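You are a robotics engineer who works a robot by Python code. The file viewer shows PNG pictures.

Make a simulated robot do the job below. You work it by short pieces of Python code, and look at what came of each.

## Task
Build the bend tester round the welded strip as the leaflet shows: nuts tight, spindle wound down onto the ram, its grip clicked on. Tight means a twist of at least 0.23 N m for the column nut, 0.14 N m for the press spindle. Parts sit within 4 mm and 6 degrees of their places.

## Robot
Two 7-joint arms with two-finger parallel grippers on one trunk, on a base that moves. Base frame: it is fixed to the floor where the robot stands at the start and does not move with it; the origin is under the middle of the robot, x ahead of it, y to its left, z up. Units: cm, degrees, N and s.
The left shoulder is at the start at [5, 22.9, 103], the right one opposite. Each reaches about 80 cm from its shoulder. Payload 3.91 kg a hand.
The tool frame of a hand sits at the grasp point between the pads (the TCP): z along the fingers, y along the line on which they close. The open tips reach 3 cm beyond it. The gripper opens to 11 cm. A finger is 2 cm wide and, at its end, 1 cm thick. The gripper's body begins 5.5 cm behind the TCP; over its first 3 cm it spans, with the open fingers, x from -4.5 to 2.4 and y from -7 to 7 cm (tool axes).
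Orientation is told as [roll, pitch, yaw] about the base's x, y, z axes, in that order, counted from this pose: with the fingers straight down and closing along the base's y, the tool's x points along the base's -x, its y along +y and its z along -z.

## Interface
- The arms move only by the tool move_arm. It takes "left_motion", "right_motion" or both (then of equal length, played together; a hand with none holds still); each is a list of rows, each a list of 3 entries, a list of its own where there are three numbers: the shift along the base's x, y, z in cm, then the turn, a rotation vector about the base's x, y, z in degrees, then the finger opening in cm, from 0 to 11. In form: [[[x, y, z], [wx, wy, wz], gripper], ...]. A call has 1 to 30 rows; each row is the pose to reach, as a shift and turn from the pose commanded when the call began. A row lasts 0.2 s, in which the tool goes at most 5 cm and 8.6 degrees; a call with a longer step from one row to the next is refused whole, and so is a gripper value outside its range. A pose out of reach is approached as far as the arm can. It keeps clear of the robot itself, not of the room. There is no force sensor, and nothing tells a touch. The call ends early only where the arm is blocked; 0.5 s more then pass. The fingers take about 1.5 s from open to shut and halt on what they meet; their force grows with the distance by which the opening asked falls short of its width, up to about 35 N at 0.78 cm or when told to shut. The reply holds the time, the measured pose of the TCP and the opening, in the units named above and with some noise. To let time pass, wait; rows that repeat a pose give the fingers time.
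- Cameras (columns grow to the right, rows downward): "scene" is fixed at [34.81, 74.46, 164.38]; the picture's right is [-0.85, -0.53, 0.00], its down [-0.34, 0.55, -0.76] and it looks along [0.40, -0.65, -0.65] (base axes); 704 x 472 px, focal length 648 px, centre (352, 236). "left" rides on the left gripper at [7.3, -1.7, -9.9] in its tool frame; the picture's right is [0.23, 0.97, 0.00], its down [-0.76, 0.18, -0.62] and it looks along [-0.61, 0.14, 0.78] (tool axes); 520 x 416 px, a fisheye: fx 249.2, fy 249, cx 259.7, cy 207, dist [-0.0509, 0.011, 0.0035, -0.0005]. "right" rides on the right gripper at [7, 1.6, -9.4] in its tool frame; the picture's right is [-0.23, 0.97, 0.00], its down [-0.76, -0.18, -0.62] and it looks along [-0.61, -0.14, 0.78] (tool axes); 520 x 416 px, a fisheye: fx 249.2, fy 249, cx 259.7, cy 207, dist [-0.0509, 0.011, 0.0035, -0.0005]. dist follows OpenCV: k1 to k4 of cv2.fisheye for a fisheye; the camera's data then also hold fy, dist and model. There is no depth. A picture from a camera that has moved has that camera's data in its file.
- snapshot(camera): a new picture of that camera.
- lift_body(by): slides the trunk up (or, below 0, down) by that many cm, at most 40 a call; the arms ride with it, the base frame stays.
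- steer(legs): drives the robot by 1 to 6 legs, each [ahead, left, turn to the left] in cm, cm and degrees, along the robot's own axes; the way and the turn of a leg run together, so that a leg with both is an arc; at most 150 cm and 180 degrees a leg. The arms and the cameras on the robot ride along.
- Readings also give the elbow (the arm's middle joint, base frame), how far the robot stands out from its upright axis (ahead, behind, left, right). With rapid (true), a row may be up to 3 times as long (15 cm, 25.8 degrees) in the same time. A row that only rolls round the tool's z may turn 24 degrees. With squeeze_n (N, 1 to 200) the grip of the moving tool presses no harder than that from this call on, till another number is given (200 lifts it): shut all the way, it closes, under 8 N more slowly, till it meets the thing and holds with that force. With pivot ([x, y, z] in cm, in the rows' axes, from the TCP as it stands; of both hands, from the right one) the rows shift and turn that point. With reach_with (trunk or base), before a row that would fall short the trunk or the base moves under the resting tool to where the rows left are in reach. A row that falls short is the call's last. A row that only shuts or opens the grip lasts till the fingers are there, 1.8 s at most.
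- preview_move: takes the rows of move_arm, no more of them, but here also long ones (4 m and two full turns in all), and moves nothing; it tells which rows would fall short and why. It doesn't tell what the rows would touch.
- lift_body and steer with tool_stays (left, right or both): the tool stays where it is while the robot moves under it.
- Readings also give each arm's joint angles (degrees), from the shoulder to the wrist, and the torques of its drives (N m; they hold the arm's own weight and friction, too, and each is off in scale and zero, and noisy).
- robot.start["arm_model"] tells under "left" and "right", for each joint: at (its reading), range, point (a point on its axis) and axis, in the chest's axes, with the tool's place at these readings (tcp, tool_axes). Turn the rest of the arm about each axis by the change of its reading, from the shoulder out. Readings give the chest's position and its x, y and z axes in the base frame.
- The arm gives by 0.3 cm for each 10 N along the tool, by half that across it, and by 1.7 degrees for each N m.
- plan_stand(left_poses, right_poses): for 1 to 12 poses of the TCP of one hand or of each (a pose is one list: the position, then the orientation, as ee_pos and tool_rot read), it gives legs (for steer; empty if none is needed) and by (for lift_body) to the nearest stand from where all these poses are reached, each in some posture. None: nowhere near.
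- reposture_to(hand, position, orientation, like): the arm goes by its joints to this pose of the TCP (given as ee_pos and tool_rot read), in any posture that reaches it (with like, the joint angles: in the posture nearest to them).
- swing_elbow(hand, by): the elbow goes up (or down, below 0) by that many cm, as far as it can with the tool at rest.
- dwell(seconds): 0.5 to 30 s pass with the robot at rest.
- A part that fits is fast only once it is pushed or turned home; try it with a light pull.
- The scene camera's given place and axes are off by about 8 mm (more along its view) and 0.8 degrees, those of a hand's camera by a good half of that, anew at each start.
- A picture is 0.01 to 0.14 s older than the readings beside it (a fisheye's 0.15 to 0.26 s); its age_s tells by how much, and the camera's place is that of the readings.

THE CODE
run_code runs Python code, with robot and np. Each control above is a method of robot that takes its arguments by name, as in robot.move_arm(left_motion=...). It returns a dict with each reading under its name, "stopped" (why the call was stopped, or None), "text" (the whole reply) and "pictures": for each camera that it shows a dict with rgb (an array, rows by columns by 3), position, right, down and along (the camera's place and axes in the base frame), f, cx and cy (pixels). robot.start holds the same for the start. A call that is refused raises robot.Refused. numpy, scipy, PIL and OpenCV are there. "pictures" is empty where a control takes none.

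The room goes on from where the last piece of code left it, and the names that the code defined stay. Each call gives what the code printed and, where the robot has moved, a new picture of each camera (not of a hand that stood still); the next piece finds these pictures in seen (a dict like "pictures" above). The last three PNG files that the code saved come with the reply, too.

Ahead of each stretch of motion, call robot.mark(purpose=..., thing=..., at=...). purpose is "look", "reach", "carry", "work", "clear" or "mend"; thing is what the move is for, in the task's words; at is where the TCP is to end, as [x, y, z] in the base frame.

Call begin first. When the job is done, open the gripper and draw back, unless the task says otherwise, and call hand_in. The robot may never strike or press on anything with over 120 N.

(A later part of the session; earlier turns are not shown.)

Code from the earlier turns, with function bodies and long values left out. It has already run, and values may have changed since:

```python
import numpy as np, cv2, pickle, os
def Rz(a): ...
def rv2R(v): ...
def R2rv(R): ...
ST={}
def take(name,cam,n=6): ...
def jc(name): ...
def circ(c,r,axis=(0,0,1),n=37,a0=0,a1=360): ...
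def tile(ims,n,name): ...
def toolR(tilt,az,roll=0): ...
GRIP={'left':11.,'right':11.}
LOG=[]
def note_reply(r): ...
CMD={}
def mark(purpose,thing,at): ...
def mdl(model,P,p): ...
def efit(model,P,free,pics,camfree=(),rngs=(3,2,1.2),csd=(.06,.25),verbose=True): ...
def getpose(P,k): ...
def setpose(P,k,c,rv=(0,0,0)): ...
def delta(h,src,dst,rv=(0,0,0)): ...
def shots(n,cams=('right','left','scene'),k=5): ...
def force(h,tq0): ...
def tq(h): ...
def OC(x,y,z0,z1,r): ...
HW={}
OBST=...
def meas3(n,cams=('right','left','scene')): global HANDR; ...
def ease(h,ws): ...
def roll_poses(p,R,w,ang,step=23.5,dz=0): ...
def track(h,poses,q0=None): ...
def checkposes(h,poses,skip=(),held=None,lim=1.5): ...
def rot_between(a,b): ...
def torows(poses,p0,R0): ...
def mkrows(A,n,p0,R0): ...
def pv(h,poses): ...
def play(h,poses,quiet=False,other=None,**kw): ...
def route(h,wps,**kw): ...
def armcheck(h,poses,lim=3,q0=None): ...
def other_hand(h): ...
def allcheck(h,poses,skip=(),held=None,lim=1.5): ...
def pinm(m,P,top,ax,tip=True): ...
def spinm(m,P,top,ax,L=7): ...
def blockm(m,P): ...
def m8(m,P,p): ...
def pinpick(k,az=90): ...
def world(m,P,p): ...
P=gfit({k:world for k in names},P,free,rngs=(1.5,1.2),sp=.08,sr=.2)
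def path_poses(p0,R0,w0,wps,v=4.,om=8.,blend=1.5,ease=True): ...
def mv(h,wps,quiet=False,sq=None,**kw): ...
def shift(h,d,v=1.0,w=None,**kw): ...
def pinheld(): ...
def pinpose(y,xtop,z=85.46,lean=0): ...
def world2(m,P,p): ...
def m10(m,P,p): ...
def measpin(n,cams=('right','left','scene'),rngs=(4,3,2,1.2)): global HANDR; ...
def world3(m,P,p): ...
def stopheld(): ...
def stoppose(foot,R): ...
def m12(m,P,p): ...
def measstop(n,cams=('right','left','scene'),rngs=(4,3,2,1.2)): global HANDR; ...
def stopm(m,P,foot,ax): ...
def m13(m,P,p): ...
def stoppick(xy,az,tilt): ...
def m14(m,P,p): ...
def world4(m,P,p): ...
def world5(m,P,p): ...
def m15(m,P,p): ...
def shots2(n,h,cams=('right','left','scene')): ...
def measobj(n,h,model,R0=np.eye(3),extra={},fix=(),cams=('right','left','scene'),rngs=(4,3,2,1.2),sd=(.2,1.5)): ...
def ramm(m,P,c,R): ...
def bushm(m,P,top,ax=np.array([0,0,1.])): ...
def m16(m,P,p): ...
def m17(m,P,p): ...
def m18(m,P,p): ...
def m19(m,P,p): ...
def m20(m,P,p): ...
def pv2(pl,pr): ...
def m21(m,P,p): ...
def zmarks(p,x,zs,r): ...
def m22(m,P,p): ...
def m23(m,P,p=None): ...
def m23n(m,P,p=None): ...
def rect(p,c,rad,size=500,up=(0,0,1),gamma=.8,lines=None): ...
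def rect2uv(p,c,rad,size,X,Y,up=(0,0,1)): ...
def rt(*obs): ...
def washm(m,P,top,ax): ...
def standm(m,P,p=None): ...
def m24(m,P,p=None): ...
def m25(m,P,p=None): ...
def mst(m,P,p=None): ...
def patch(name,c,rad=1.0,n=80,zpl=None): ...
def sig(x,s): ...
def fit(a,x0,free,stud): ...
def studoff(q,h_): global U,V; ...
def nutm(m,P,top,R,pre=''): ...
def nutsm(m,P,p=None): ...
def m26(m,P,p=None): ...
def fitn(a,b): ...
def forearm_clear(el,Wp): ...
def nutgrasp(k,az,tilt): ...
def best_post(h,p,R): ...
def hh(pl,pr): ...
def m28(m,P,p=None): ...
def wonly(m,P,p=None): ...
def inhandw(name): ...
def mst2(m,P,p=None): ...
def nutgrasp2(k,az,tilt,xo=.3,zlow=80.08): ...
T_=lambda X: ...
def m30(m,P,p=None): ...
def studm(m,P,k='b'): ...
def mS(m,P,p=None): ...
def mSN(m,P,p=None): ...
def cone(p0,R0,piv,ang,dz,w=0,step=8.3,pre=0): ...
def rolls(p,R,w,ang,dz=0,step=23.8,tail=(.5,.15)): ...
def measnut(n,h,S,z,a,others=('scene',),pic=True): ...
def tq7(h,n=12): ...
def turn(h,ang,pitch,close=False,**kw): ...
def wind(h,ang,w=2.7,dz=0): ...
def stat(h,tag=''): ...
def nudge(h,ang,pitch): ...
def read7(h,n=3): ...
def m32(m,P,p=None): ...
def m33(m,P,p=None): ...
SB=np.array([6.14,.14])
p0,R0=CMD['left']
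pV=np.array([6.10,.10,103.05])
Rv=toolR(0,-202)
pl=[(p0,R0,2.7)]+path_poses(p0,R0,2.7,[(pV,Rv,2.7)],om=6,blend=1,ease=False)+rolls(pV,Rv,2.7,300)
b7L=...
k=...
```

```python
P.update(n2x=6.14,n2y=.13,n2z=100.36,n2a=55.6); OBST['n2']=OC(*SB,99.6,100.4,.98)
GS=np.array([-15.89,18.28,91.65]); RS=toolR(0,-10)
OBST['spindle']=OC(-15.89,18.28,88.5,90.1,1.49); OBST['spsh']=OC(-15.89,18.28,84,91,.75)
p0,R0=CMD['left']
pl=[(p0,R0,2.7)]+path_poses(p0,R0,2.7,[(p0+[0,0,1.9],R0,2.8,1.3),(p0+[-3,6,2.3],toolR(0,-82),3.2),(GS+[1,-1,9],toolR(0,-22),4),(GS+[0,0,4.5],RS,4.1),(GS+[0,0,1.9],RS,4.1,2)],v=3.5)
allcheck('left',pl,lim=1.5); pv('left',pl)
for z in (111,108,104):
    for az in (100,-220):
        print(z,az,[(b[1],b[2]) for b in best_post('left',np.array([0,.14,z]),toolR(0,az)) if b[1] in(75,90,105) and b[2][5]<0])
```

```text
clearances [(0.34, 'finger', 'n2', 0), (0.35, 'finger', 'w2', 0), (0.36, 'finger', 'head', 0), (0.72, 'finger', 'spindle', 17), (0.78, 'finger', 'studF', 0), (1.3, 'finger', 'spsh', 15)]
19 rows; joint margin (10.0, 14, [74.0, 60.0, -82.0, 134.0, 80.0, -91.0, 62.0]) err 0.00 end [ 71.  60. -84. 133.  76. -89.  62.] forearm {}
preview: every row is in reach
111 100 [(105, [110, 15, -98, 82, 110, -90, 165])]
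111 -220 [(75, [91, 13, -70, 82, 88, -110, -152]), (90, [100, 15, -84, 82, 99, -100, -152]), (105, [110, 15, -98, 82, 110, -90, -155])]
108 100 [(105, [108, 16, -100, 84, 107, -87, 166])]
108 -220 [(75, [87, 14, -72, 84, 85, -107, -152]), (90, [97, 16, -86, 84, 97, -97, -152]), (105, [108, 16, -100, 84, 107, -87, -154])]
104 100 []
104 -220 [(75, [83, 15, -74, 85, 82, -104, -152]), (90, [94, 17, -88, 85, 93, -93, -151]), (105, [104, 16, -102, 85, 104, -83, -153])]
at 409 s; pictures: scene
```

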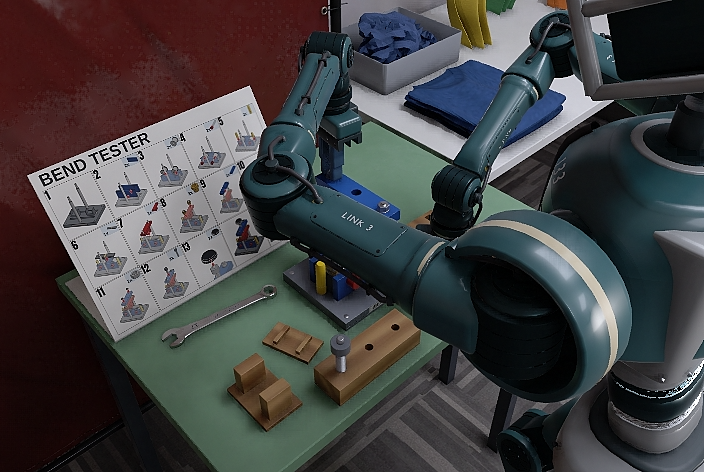

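```python
mark('reach','press spindle',GS)
play('left',pl)
shots(128)
Q,ps=efit(m32,P,{'spx':.1,'spy':.1,'spz':.1,'spc':.1,'spR':.05,'spr':.05,'sph':.1,'spt':.05},[jc('L128'),jc('S128')],camfree=[0],csd=(.12,.3),rngs=(3,2,1.5,1.2)); w=ps[0]
offL=w['tcp']-CMD['left'][0]; print('tcp-cmd',offL,R2rv(w['Rt']@CMD['left'][1].T))
tile([rect(w,(-15.9,18.3,88),4.5,size=600,lines=mdl(m32,Q,w).lines()),rect(jc('L97'),(-15.9,18.3,87.5),4.5,size=600),rect(jc('L92'),(-15.9,18.3,87.5),4.5,size=600),rect(ps[1],(0,0,98),10,size=600,lines=mdl(m32,Q,ps[1]).lines()),rect(ps[1],(0,0,98),10,size=600),rect(jc('R33'),(-15.9,18.3,87.5),4.5,size=600)],3,'a.png')
```

```text
left at [-15.91  18.16  93.42] off cmd [-0.02 -0.12 -0.13] rot [ 0.   0.  -0.2] w 4.09 q [70.1, 60.1, -82.0, 133.3, 76.6, -89.8, 62.1] tq [8.31, 1.2, 4.93, 1.5, 0.04, -0.09, 0.01] t 413.6
spx=-15.92(0.04) spy=18.35(0.02) spz=90.96(0.06) spc=90.12(0.06) spR=1.48(0.01) spr=0.56(0.01) sph=1.56(0.06) spt=0.73(0.03)
n,med: [(384, 0.22), (868, 0.29)] cam [[0.07, -0.0, -0.01, -0.22, 0.1, 0.05]]
tcp-cmd [ 0.11 -0.01 -0.03] [-0.28  0.08 -0.12]
at 414 s; pictures: scene, left, a.png
```

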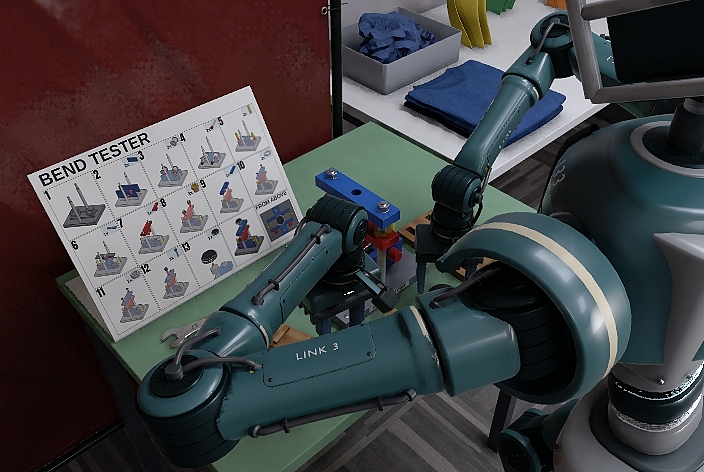

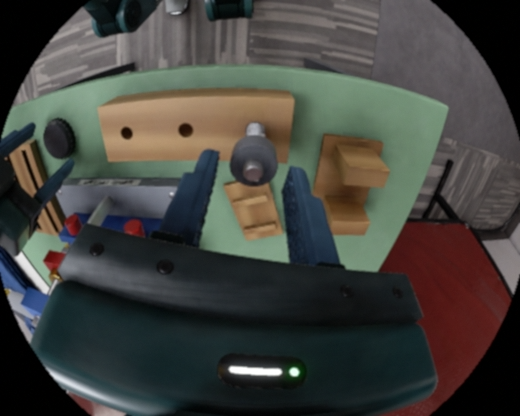

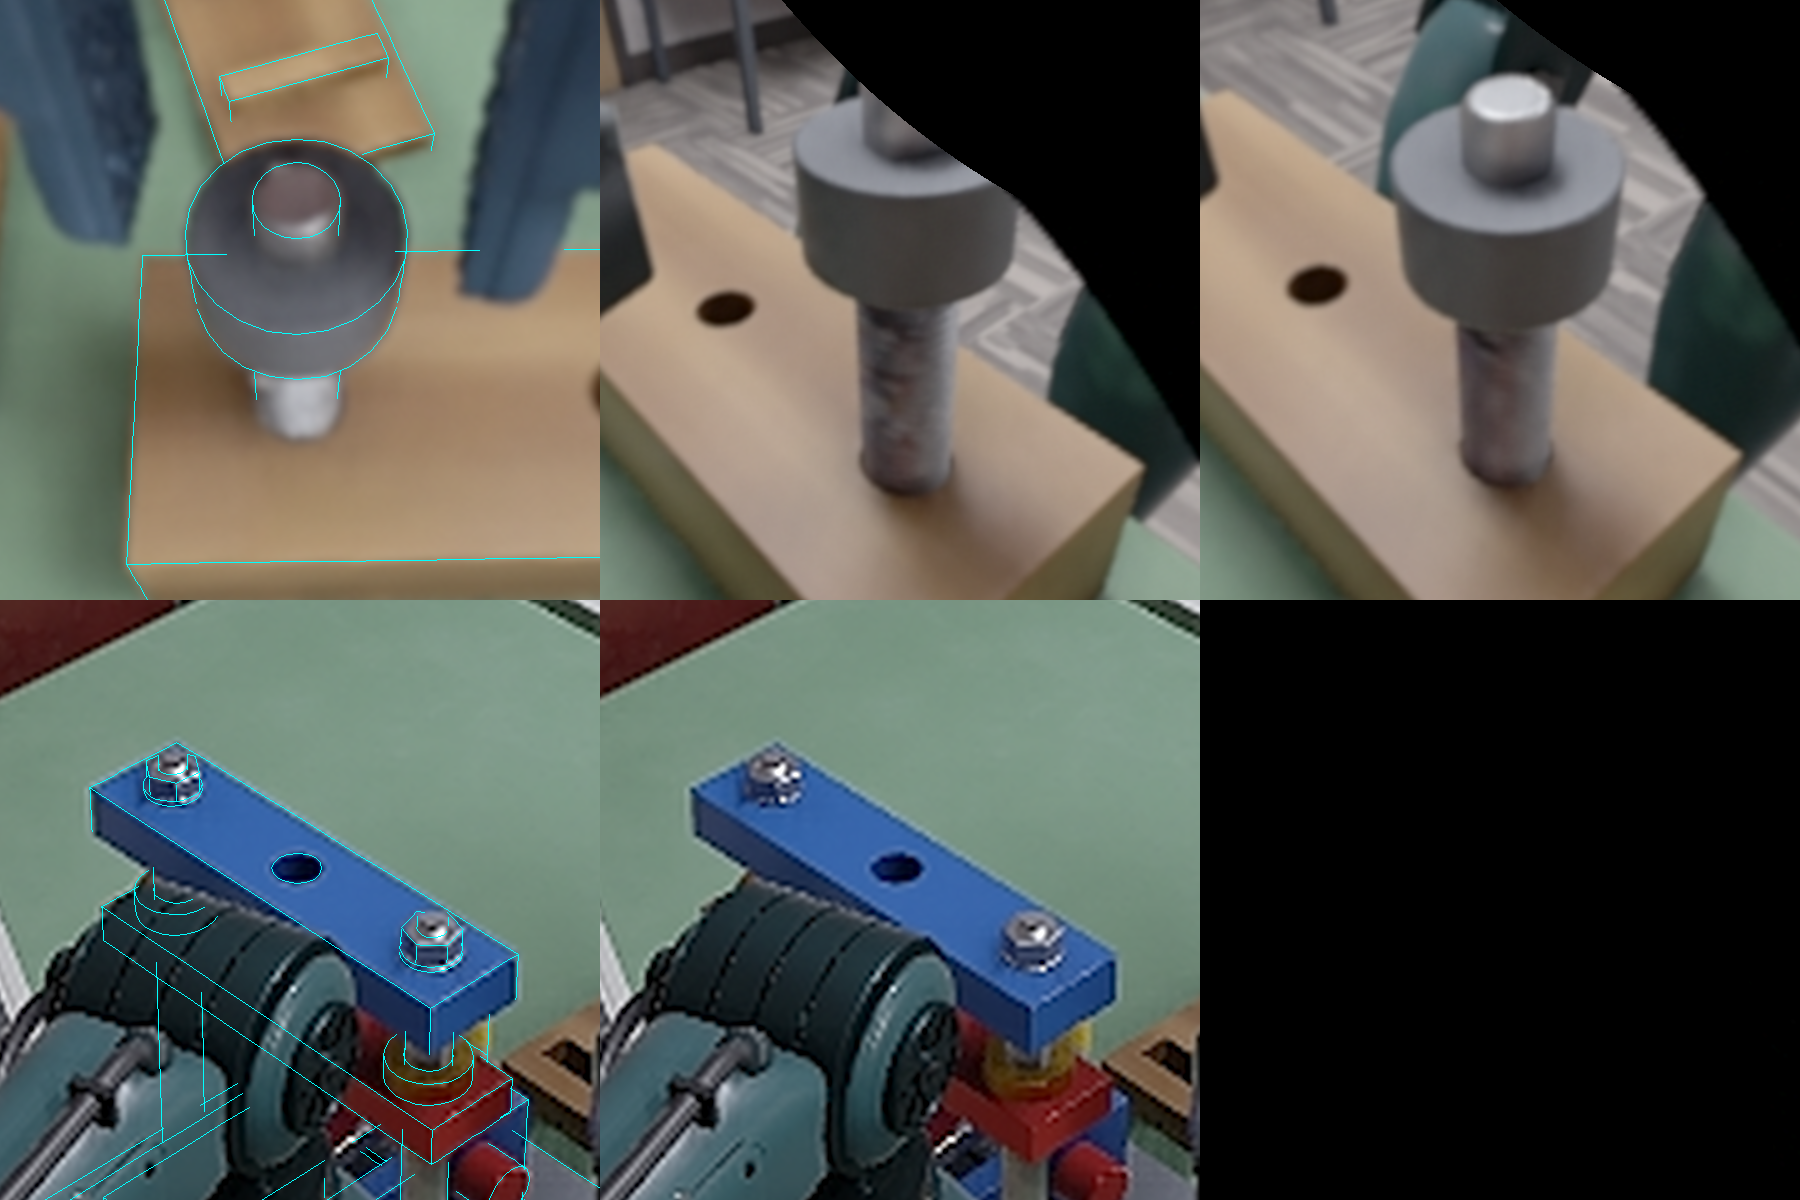

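```python
for k in('spx','spy','spz','spc','spR','spr','sph','spt'): P[k]=Q[k]
p0,R0=CMD['left']; R1=rv2R([.2,-.05,0])@R0
pl=route('left',[(np.array([-16.01,18.35,91.5]),R1,3.8,.6)],blend=1); pl.append((pl[-1][0],R1,0))
t0L=tq('left'); play('left',pl); print(force('left',t0L)); HW['left']=3.0
shots(129)
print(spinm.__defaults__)
P['spin']=0
def m34(m,P,p=None):
    m32(m,P,p); c,R=getpose(P,'o'); spinm(m,P,c,R[:,2],P['spL'])
import dis
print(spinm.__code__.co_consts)
```

```text
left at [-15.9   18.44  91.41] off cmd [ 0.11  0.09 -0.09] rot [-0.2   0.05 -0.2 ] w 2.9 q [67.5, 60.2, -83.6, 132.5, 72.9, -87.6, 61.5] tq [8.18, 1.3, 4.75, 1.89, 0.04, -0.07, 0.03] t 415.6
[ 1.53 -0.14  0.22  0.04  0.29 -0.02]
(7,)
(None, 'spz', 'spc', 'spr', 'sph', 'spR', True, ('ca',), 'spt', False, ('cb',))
at 416 s; pictures: scene, left
```

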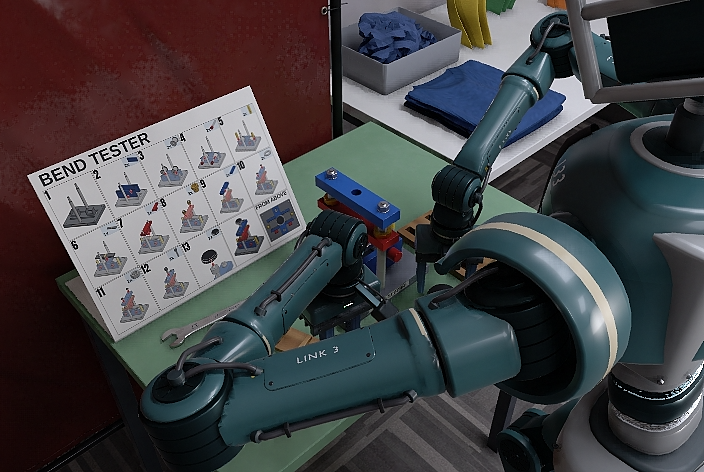

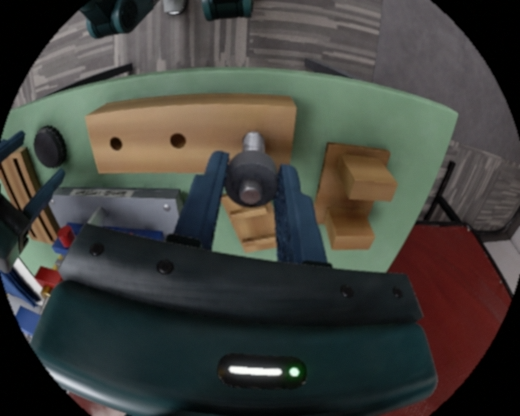

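```python
P['spL']=7.0; setpose(P,'o',(-15.92,18.35,90.96),(0,0,0))
Q,ps=efit(m34,P,{'ox':.1,'oy':.1,'oz':.03,'oa':1,'ob':1},[jc('L129')],camfree=[0],csd=(.12,.3),rngs=(3,2,1.2)); w=ps[0]
c,R=getpose(Q,'o'); hpS=w['Rt'].T@(c-w['tcp']); HRS=w['Rt'].T@R; print(hpS,HRS[:,2])
for k in('spindle','spsh'): OBST.pop(k,None)
SC=np.array([-.03,.14])
p0,R0=CMD['left']; RT=toolR(0,85); TS=np.r_[SC-[.05,.03],111.4]
pl=route('left',[(p0+[0,0,1.5],R0,0,1.),(p0+[0,0,5],R0,0,1.8),(np.array([-11,13,107.]),toolR(0,30),0),(TS+[-1.5,3.5,.3],toolR(0,75),0),(TS,RT,0,2)],v=3.5)
heldS=np.vstack([circ(hpS+[0,0,z],.8) for z in np.arange(2.5,11.1,.5)])
allcheck('left',pl,held=heldS,lim=2,skip=('table','block'))
if pv('left',pl):
    mark('carry','press spindle',TS)
    play('left',pl)
    shots(130)
    tile([rect(jc('L130'),(0,.1,103),7,size=700),rect(jc('S130'),(0,.1,105),8,size=700)],2,'a.png')
```

```text
ox=-15.91(0.05) oy=18.26(0.04) oz=90.96(0.03) oa=0.02(0.77) ob=0.10(0.74)
n,med: [(135, 0.21)] cam [[0.05, -0.08, -0.02, -0.33, 0.05, -0.09]]
[ 0.01 -0.13  0.48] [-0.   -0.01 -1.  ]
clearances [(0.5, 'held', 'head', 18)]
20 rows; joint margin (9.5, 3, [73.0, 60.0, -80.0, 134.0, 81.0, -93.0, 64.0]) err 0.00 end [  99.   15.  -81.   81.   97. -102.  153.] forearm {}
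preview: every row is in reach
left at [ -0.04   0.04 111.41] off cmd [ 0.04 -0.07  0.01] rot [-0.1   0.01 -0.2 ] w 2.91 q [100.7, 15.0, -83.3, 81.3, 99.0, -100.8, 152.3] tq [15.37, 0.95, 6.57, -0.62, 0.04, 0.07, -0.03] t 419.7
at 420 s; pictures: scene, left, a.png
```

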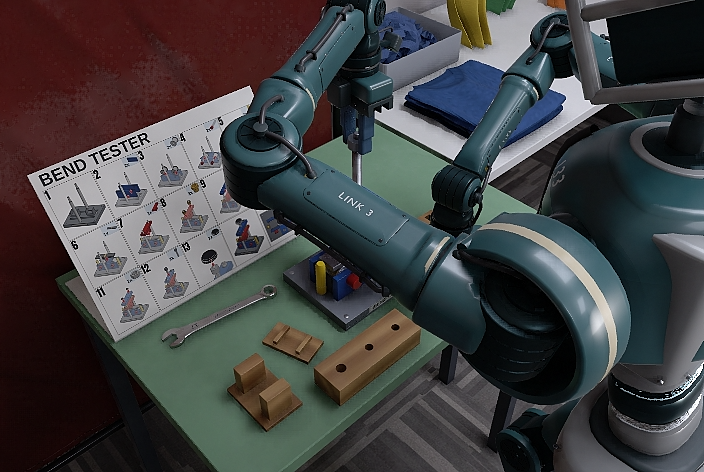

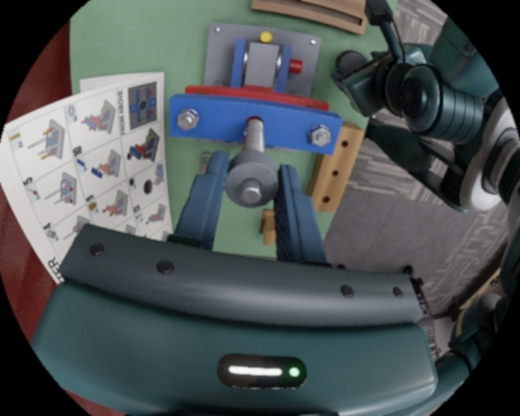

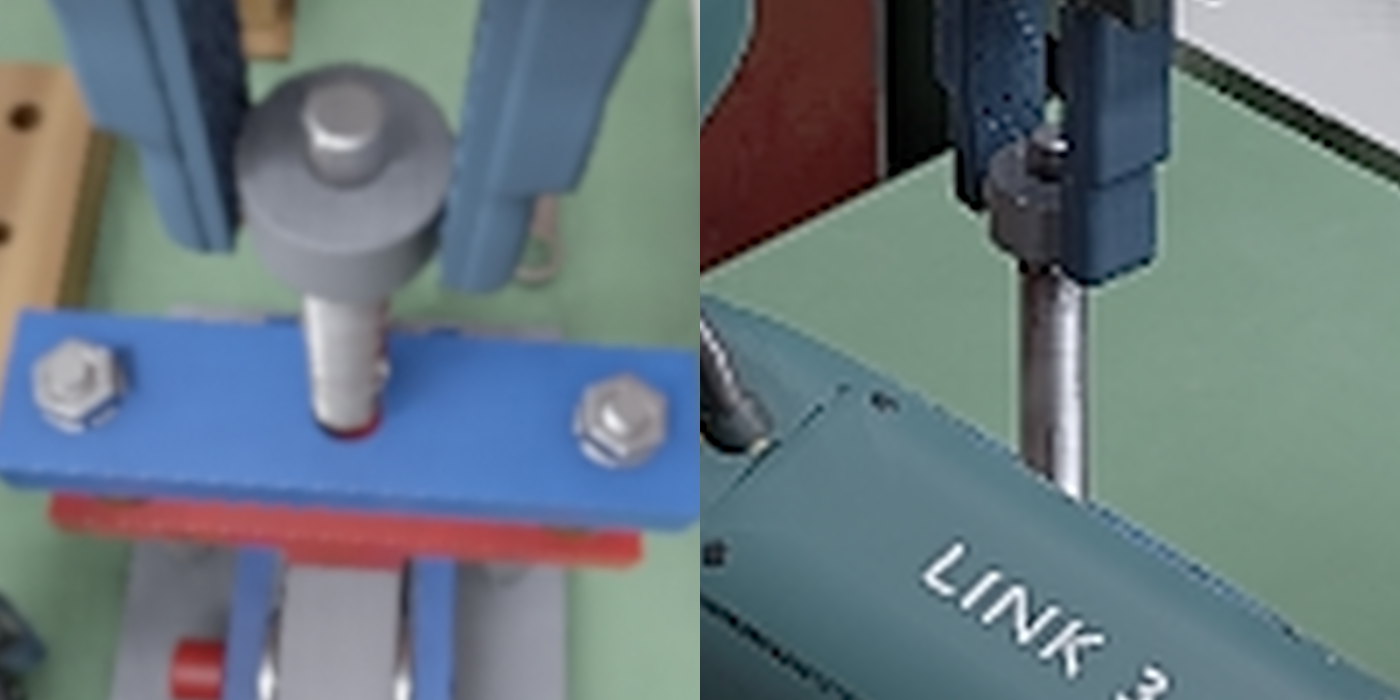

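```python
take('L130b','left',16)
_,(w,)=efit(m32,P,{},[jc('L130b')],camfree=[0],csd=(.12,.3),rngs=(3,2,1.2))
print('tcp-cmd',w['tcp']-CMD['left'][0],R2rv(w['Rt']@CMD['left'][1].T))
top=w['tcp']+w['Rt']@hpS; ax=w['Rt']@HRS[:,2]; print(top,ax)
L_=[circ(top-ax*L,r,ax) for L,r in((8,.8),(9,.8),(10,.65),(11,.65))]+[circ((P['hx'],P['hy'],P['hz']),P['hR'])]
tile([rect(w,(0,.1,101.5),2.6,size=750,gamma=1.3),rect(w,(0,.1,101.5),2.6,size=750,lines=L_,gamma=1.3)],2,'a.png')
```

```text
n,med: [(682, 0.33)] cam [[-0.02, 0.1, -0.07, -0.1, -0.11, -0.13]]
tcp-cmd [ 0.02  0.02 -0.06] [-0.16 -0.08 -0.35]
[  0.07   0.1  110.86] [0.01 0.   1.  ]
at 420 s; pictures: a.png
```

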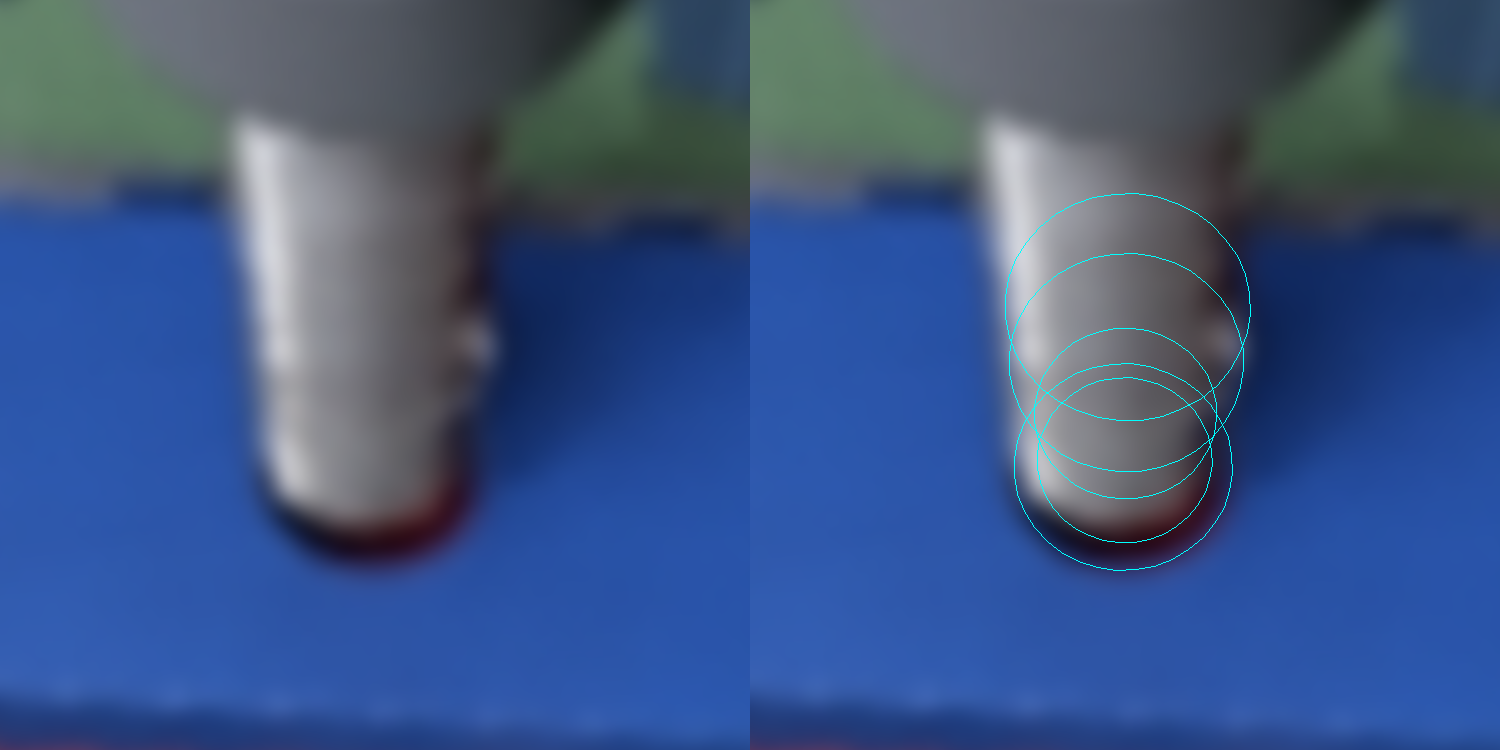

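```python
def spin2(m,P,top,ax):
    top=np.asarray(top,float); a=top-ax*.85; b=a-ax*1.57
    m.cyl(a,top,P['spr']); m.cyl(b,a,P['spR'],ca=True); m.cyl(top-ax*P['spL1'],b,P['spt'],cb=False); m.cyl(top-ax*P['spL'],top-ax*P['spL1'],P['sptip'],ca=True,cb=False)
def m35(m,P,p=None):
    m32(m,P,p); c,R=getpose(P,'o'); spin2(m,P,c,R[:,2])
P.update(spL=10.8,spL1=9.2,sptip=.66,spt=.76); setpose(P,'o',top,(0,0,0))
take('S130b','scene',16); s=jc('S130b')
s['mask']=lambda uv:(uv[:,1]<0.62*(uv[:,0]-350)+176)&(uv[:,0]>340)&(uv[:,0]<375)
Q,ps=efit(m35,P,{'ox':.1,'oy':.1,'oz':.05,'oa':1,'ob':1,'spL':.3,'sptip':.05,'spt':.05},[jc('L130b'),s],camfree=[0],csd=(.12,.3),rngs=(2,1.5,1.2,1))
c,R=getpose(Q,'o'); print('tip',c-R[:,2]*Q['spL'],'hole',P['hx'],P['hy'])
tile([rect(ps[0],(0,.1,103),5,size=700,lines=mdl(m35,Q,ps[0]).lines()),rect(ps[1],(0,.1,106),5,size=700,lines=mdl(m35,Q,ps[1]).lines())],2,'a.png')
```

```text
ox=-0.05(0.02) oy=0.09(0.02) oz=110.83(0.02) oa=0.65(0.30) ob=0.25(0.16) spL=10.95(0.18) sptip=0.70(0.03) spt=0.72(0.01)
n,med: [(730, 0.29), (104, 0.26)] cam [[-0.01, 0.11, -0.08, -0.13, -0.07, -0.11]]
tip [-0.1   0.22 99.88] hole -0.01603462328600784 0.15648682398989106
at 420 s; pictures: a.png
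```

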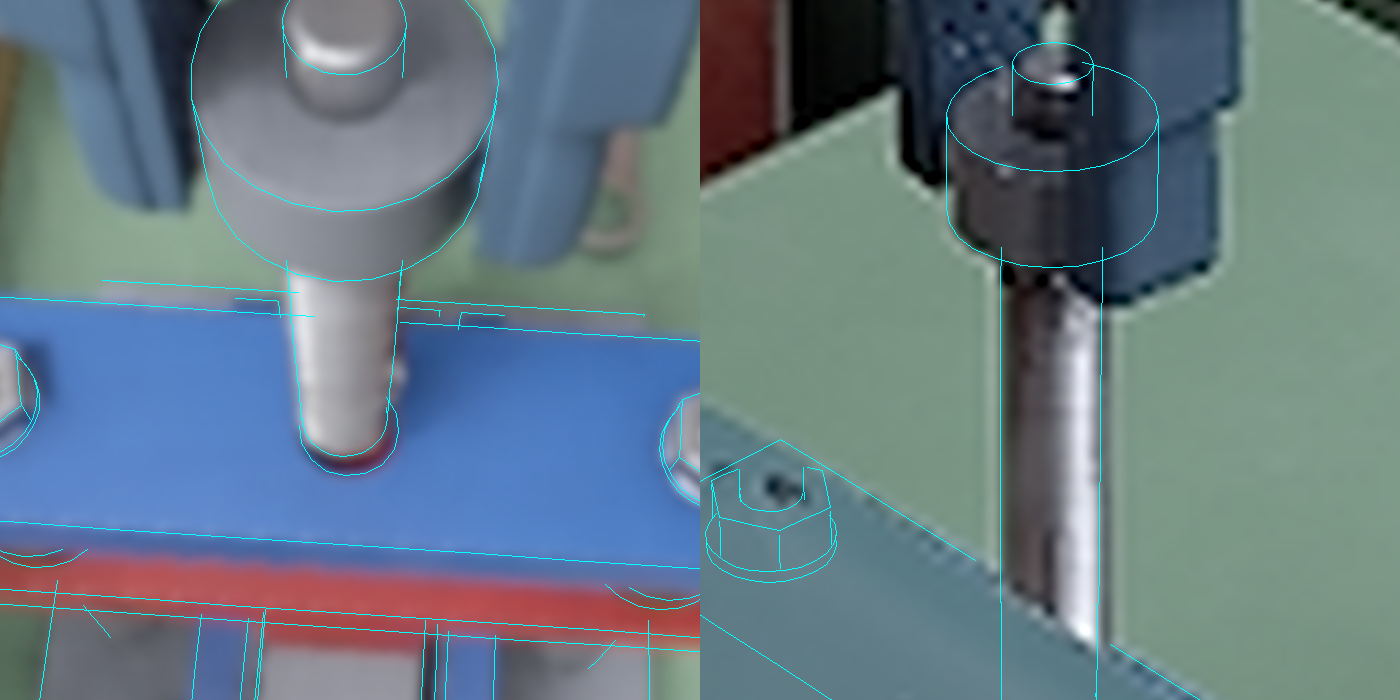

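```python
P['spL']=10.95; P['spt']=.74; P['sptip']=.69
w=ps[0]; hpS=w['Rt'].T@(c-w['tcp']); HRS=w['Rt'].T@R; print(hpS,HRS[:,2])
t0L=tq('left')
p1,R1=delta('left',c,c+[.02,0,-.2],(-.4,-.25,0))
mark('carry','press spindle',p1+[0,0,-2.5])
mv('left',[(p1,R1,0,.2),(p1+[0,0,-.65],R1,0,.3)],blend=1,quiet=True); F=force('left',t0L); stat('left','in'); print(F)
n=0
while F[2]<3.5 and n<8:
    p,R=CMD['left']; play('left',[(p+[0,0,-.25],R,0),(p+[0,0,-.5],R,0)],quiet=True); F=force('left',t0L); n+=1; stat('left',str(n)); print(F)
hp,HR=hpS,HRS
note_reply(robot.dwell(seconds=.5))
Q,ps=measobj(131,'left',m35,fix=('oc',),cams=('left','scene'),rngs=(2,1.5,1.2),sd=(.1,.5))
c,R=getpose(Q,'o'); print('tip',c-R[:,2]*Q['spL'])
tile([rect(ps[0],(0,.1,102),5,size=600,lines=mdl(m35,Q,ps[0]).lines()),rect(ps[1],(0,.1,104),6,size=600,lines=mdl(m35,Q,ps[1]).lines())],2,'a.png')
```

```text
[ 0.05 -0.    0.5 ] [ 0.01 -0.01 -1.  ]
in z 110.37 off [ 0.07 -0.07 -0.18] yaw lag -0.3 w 2.91 q7 152.4 tq [14.97, 0.64, 6.59, -0.94, 0.04, 0.02, -0.01] t 421.2
[-1.42  1.02 -0.22 -0.22 -0.29 -0.02]
1 z 110.24 off [0.07 0.11 0.19] yaw lag -0.3 w 2.91 q7 152.6 tq [13.31, -0.21, 5.98, -0.31, 0.06, 0.5, 0.05] t 421.8
[-0.19  2.62  3.69 -0.05  0.08 -0.08]
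ox=-0.02(0.02) oy=0.10(0.02) oz=109.68(0.03) oa=0.80(0.31) ob=-0.44(0.17)
n,med: [(711, 0.31), (888, 0.29)] cam [[-0.04, 0.01, -0.06, -0.2, -0.07, -0.07]]
tcp-cmd [0.05 0.03 0.15] [ 0.11 -0.26 -0.37] by hand [ -0.01   0.09 109.7 ] [ 0.55 -0.22 -0.03]
tip [ 0.06  0.25 98.73]
at 422 s; pictures: scene, left, a.png
```

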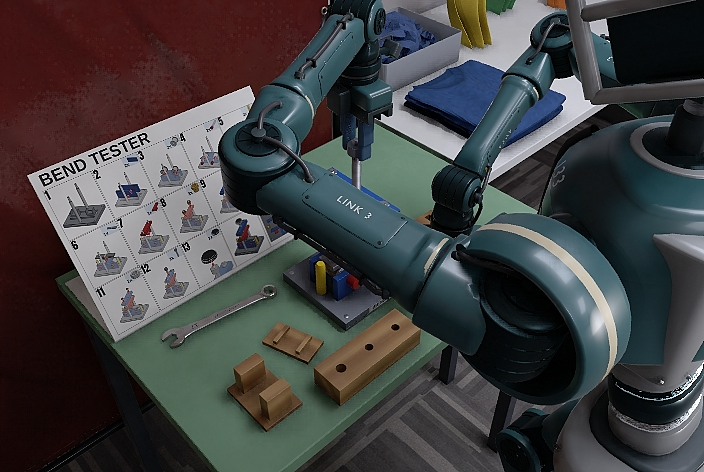

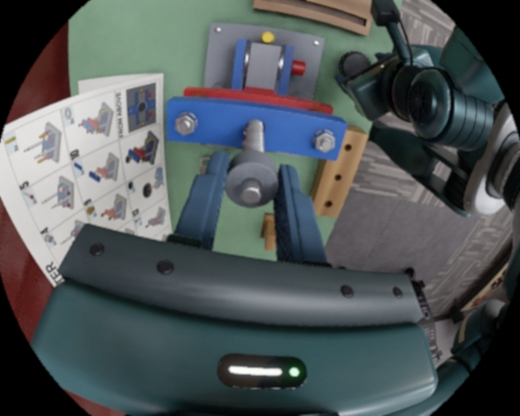

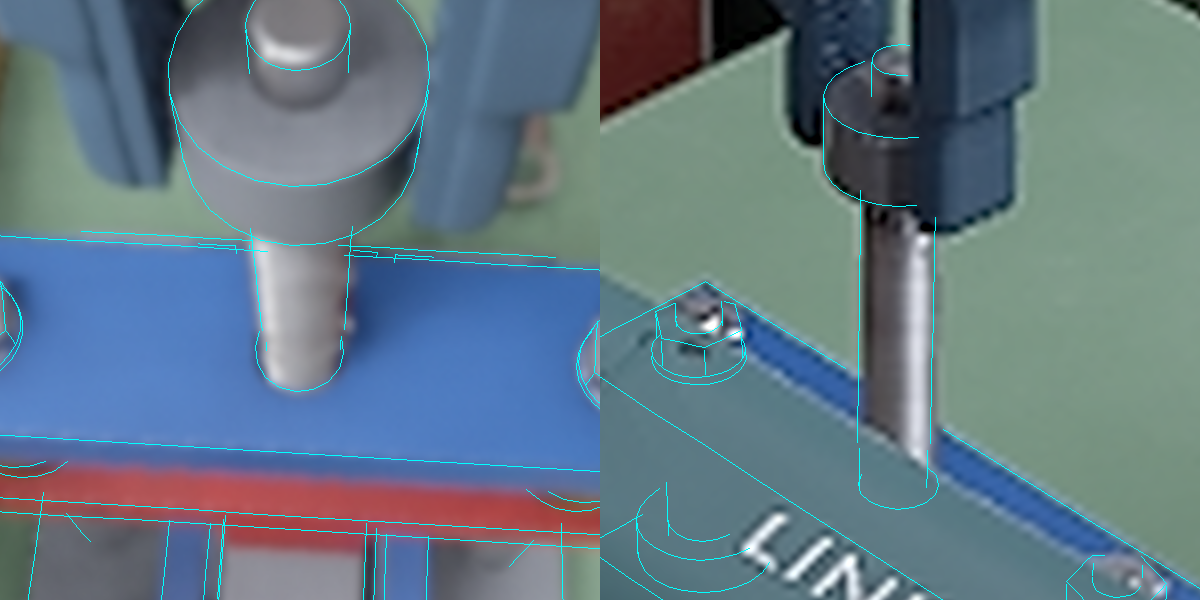

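```python
p,R=CMD['left']
pl=rolls(p,R,0,-315,dz=-.22)
if pv('left',pl):
    mark('work','press spindle',pl[-1][0])
    try: play('left',pl,quiet=True)
    except robot.Refused as e: print('refused',e)
    stat('left','turned'); print(force('left',t0L))
    note_reply(robot.dwell(seconds=.5))
def measspin(n,z,pic=True,free_xy=.03):
    ps=shots(n,('left','scene')); Pq=dict(P); setpose(Pq,'o',(*SC,z),(0,0,0))
    Q,ps=efit(m35,Pq,{'ox':free_xy,'oy':free_xy,'oz':.3,'oa':.3,'ob':.3},ps,camfree=[0],csd=(.12,.3),rngs=(4,3,2,1.2)); w=ps[0]
    print('tcp-cmd',w['tcp']-CMD['left'][0],R2rv(w['Rt']@CMD['left'][1].T),'top in tool',w['Rt'].T@(np.array([Q['ox'],Q['oy'],Q['oz']])-w['tcp']),'tip z',Q['oz']-P['spL'])
    if pic: tile([rect(q,(*SC,Q['oz']-4),7,size=600,lines=mdl(m35,Q,q).lines()) for q in ps],2,'a.png')
    return Q,ps
Q,ps=measspin(132,109.45,free_xy=.1)
```

```text
preview: every row is in reach
turned z 109.88 off [-0.01 -0.07  0.05] yaw lag -0.2 w 2.91 q7 -161.6 tq [14.56, -0.42, 6.29, -0.69, -0.08, 0.12, -0.04] t 425.9
[-1.7   3.15  0.78 -0.56 -0.2   0.  ]
ox=-0.02(0.02) oy=0.11(0.02) oz=109.28(0.02) oa=0.12(0.23) ob=-0.09(0.23)
n,med: [(776, 0.33), (932, 0.29)] cam [[0.05, -0.01, -0.06, -0.16, 0.04, 0.13]]
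tcp-cmd [ 0.06 -0.    0.01] [0.09 0.06 0.12] top in tool [-0.01  0.02  0.56] tip z 98.32785406922599
at 426 s; pictures: scene, left, a.png
```

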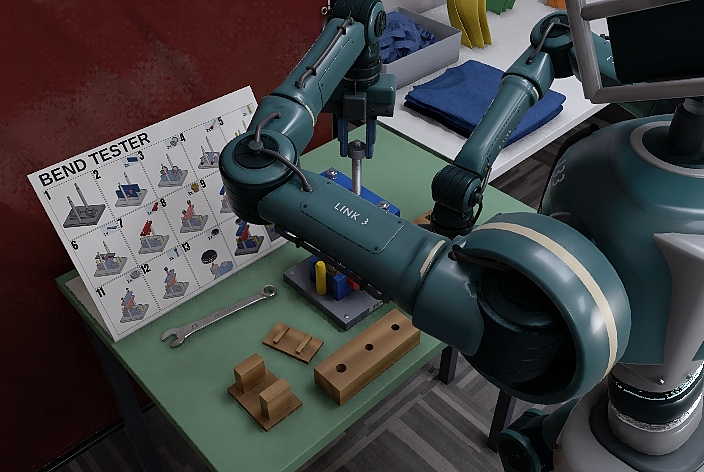

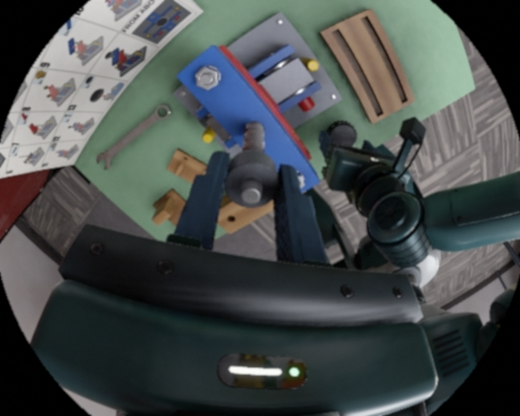

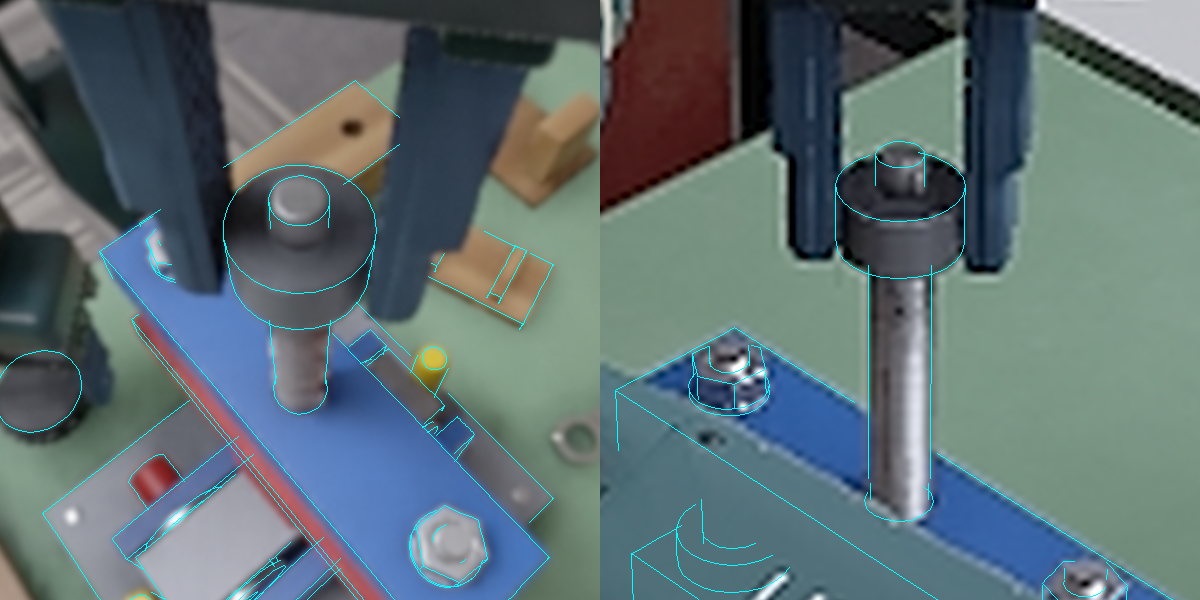

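```python
p,R=CMD['left']; Rv=toolR(0,-230); pV=np.array([-.06,.13,109.8])
play('left',[(p,R,3.7),(pV,Rz(6)@Rv,3.7)]+rolls(pV,Rz(6)@Rv,3.7,318),quiet=True); stat('left','back')
turn('left',324,.4,close=True); stat('left','turned')
wind('left',324,w=3.7); stat('left','back')
turn('left',324,.4,close=True); stat('left','turned')
Q,ps=measspin(133,108.56)
```

```text
back z 109.87 off [-0.   -0.04  0.07] yaw lag 0.1 w 3.73 q7 161.2 tq [14.65, -0.16, 5.89, -1.3, 0.07, 0.02, 0.0] t 430.6
turned z 109.45 off [ 0.03 -0.13  0.01] yaw lag -0.2 w 0.01 q7 -161.9 tq [14.61, -0.45, 6.25, -0.41, 0.09, -0.09, -0.03] t 435.0
back z 109.55 off [-0.04  0.02  0.11] yaw lag -0.0 w 3.7 q7 161.3 tq [14.43, 0.55, 6.14, -1.04, 0.04, -0.06, -0.06] t 439.5
turned z 109.11 off [0.09 0.04 0.03] yaw lag -0.3 w 0.0 q7 -162.0 tq [14.37, -0.57, 6.17, -0.48, 0.05, -0.08, 0.0] t 443.9
ox=-0.01(0.02) oy=0.12(0.02) oz=108.49(0.05) oa=-0.00(0.23) ob=-0.08(0.26)
n,med: [(837, 0.32), (915, 0.28)] cam [[-0.05, 0.07, 0.01, -0.14, -0.05, 1.32]]
tcp-cmd [0.04 0.05 0.  ] [0.09 0.1  1.01] top in tool [0.05 0.04 0.59] tip z 97.54482698343894
at 444 s; pictures: scene, left, a.png
```

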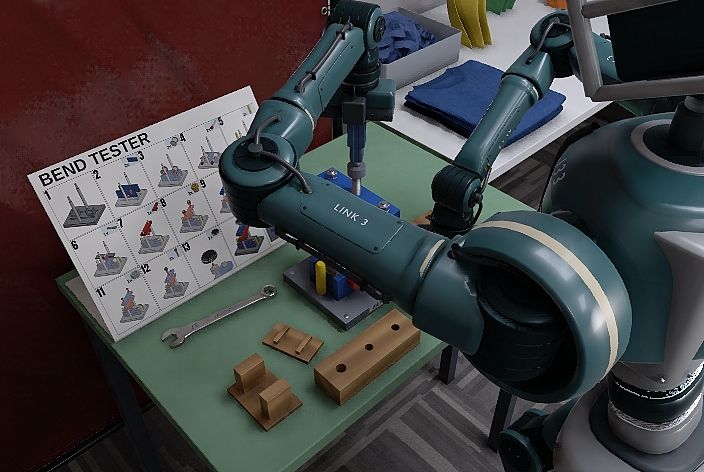

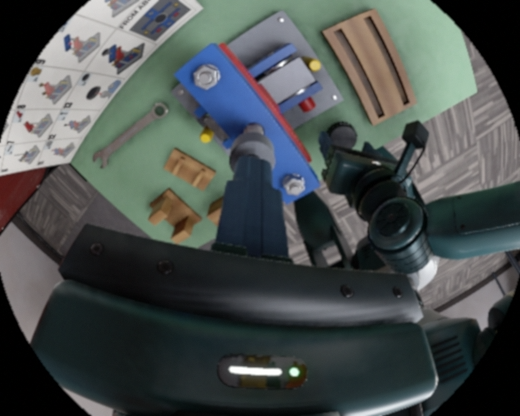

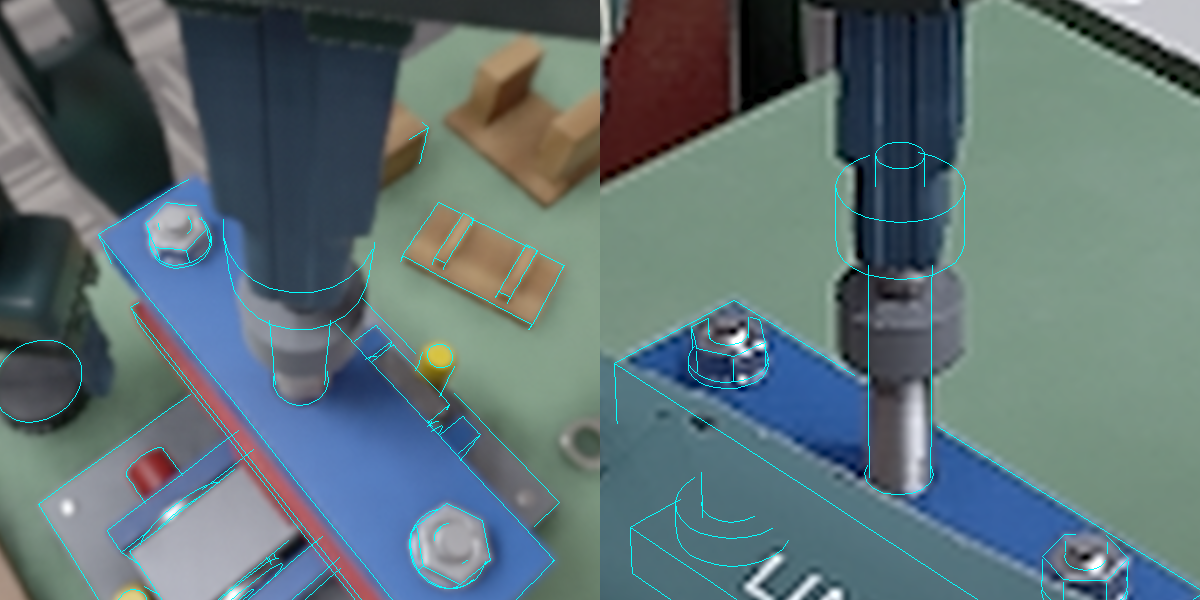

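```python
Q,ps=measspin(134,105.6)
Q,ps=measspin(134,Q['oz'])
print(ST['left_grip_width'])
tile([rect(jc('R134'),(0,.1,95),8,size=600)],1,'b.png')
```

```text
ox=-0.03(0.02) oy=0.17(0.01) oz=105.65(0.03) oa=0.03(0.25) ob=-0.02(0.26)
n,med: [(863, 0.31), (934, 0.27)] cam [[-0.05, 0.05, 0.0, -0.09, -0.06, 1.35]]
tcp-cmd [ 0.04  0.03 -0.  ] [0.14 0.09 1.03] top in tool [-0.01 -0.    3.43] tip z 94.69761065641816
ox=-0.03(0.02) oy=0.17(0.01) oz=105.65(0.03) oa=0.02(0.25) ob=-0.02(0.26)
n,med: [(863, 0.31), (932, 0.27)] cam [[-0.05, 0.05, 0.0, -0.09, -0.06, 1.34]]
tcp-cmd [ 0.04  0.03 -0.  ] [0.14 0.1  1.03] top in tool [-0.01 -0.    3.43] tip z 94.69868478330417
0.0
Traceback (most recent call last):
  File "code204", line 4, in <module>
    tile([rect(jc('R134'),(0,.1,95),8,size=600)],1,'b.png')
               ~~^^^^^^^^
KeyError: 'R134'
at 444 s; pictures: a.png
```

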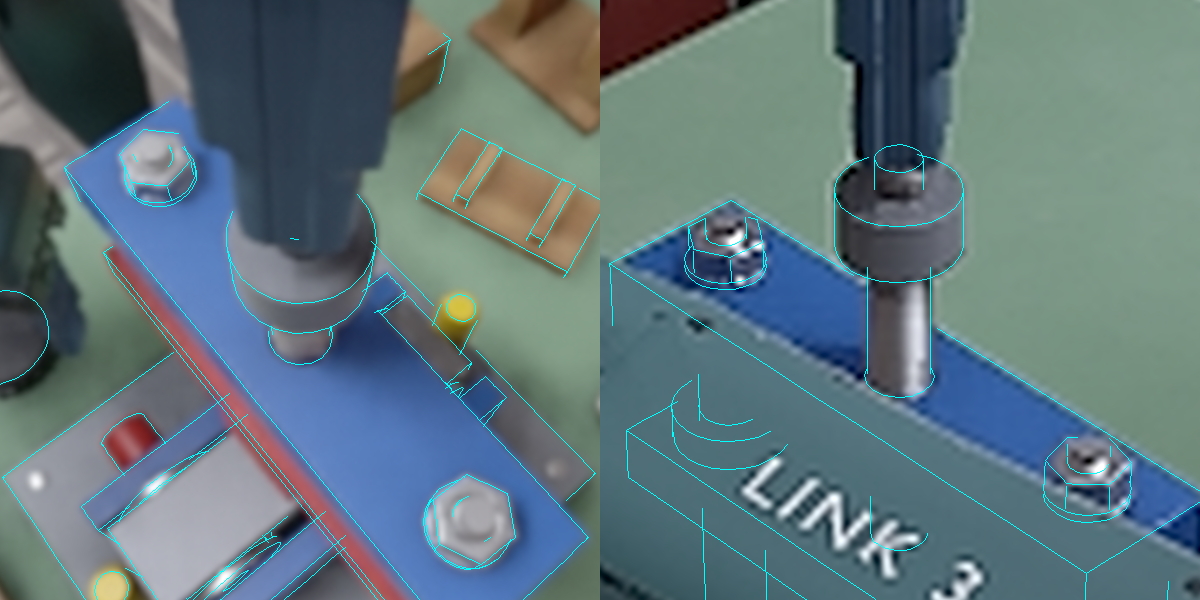

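```python
SC=np.array([-.03,.16])
p,R=CMD['left']; pV=np.array([-.07,.13,106.2]); dz=pV[2]-p[2]
mark('mend','press spindle',pV)
pl=[(p,R,3.8)]+rolls(p,R,3.8,324,dz=dz)
sv=(CMD['left'],GRIP['left'])
try: play('left',pl,quiet=True)
except robot.Refused as e:
    print('refused',e)
    n=7; pl=[(p,R,3.8)]+[(p+[0,0,dz*k/4],Rz(8*k)@R,3.8) for k in range(1,5)]; pl+=rolls(pl[-1][0],pl[-1][1],3.8,292); play('left',pl,quiet=True)
stat('left','back')
p,R=CMD['left']; play('left',[(p,R,0)],quiet=True,squeeze_n=15); stat('left','closed')
assert ST['left_grip_width']>2.7
t0L=tq('left'); mark('work','press spindle',pV+[0,0,-.3])
play('left',[(p+[0,0,-.12],R,0)]+rolls(p+[0,0,-.12],R,0,-324,dz=-.16),quiet=True); stat('left','turned'); print(force('left',t0L))
Q,ps=measspin(135,105.45)
```

```text
refused row 3 steps farther than a row can; nothing moved
back z 106.18 off [-0.08  0.04 -0.02] yaw lag -0.1 w 3.78 q7 162.5 tq [14.18, -0.09, 6.3, -0.73, 0.07, -0.08, 0.02] t 448.9
closed z 106.22 off [ 0.08 -0.03  0.02] yaw lag 0.0 w 2.97 q7 162.5 tq [14.14, 0.12, 6.19, -0.5, 0.1, 0.04, -0.02] t 449.6
turned z 105.90 off [ 0.13 -0.01 -0.02] yaw lag -0.1 w 2.97 q7 -161.4 tq [12.53, -1.89, 5.7, 0.74, 0.51, 0.22, -0.07] t 453.3
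[ 3.2   2.83  2.57 -0.2   0.28  0.05]
ox=-0.03(0.02) oy=0.18(0.01) oz=105.48(0.02) oa=0.04(0.25) ob=0.04(0.26)
n,med: [(685, 0.37), (922, 0.3)] cam [[-0.04, 0.01, 0.11, -0.09, -0.07, 1.79]]
tcp-cmd [0.05 0.05 0.16] [0.23 0.07 1.75] top in tool [-0.01  0.01  0.59] tip z 94.53217165548625
at 453 s; pictures: scene, left, a.png
```

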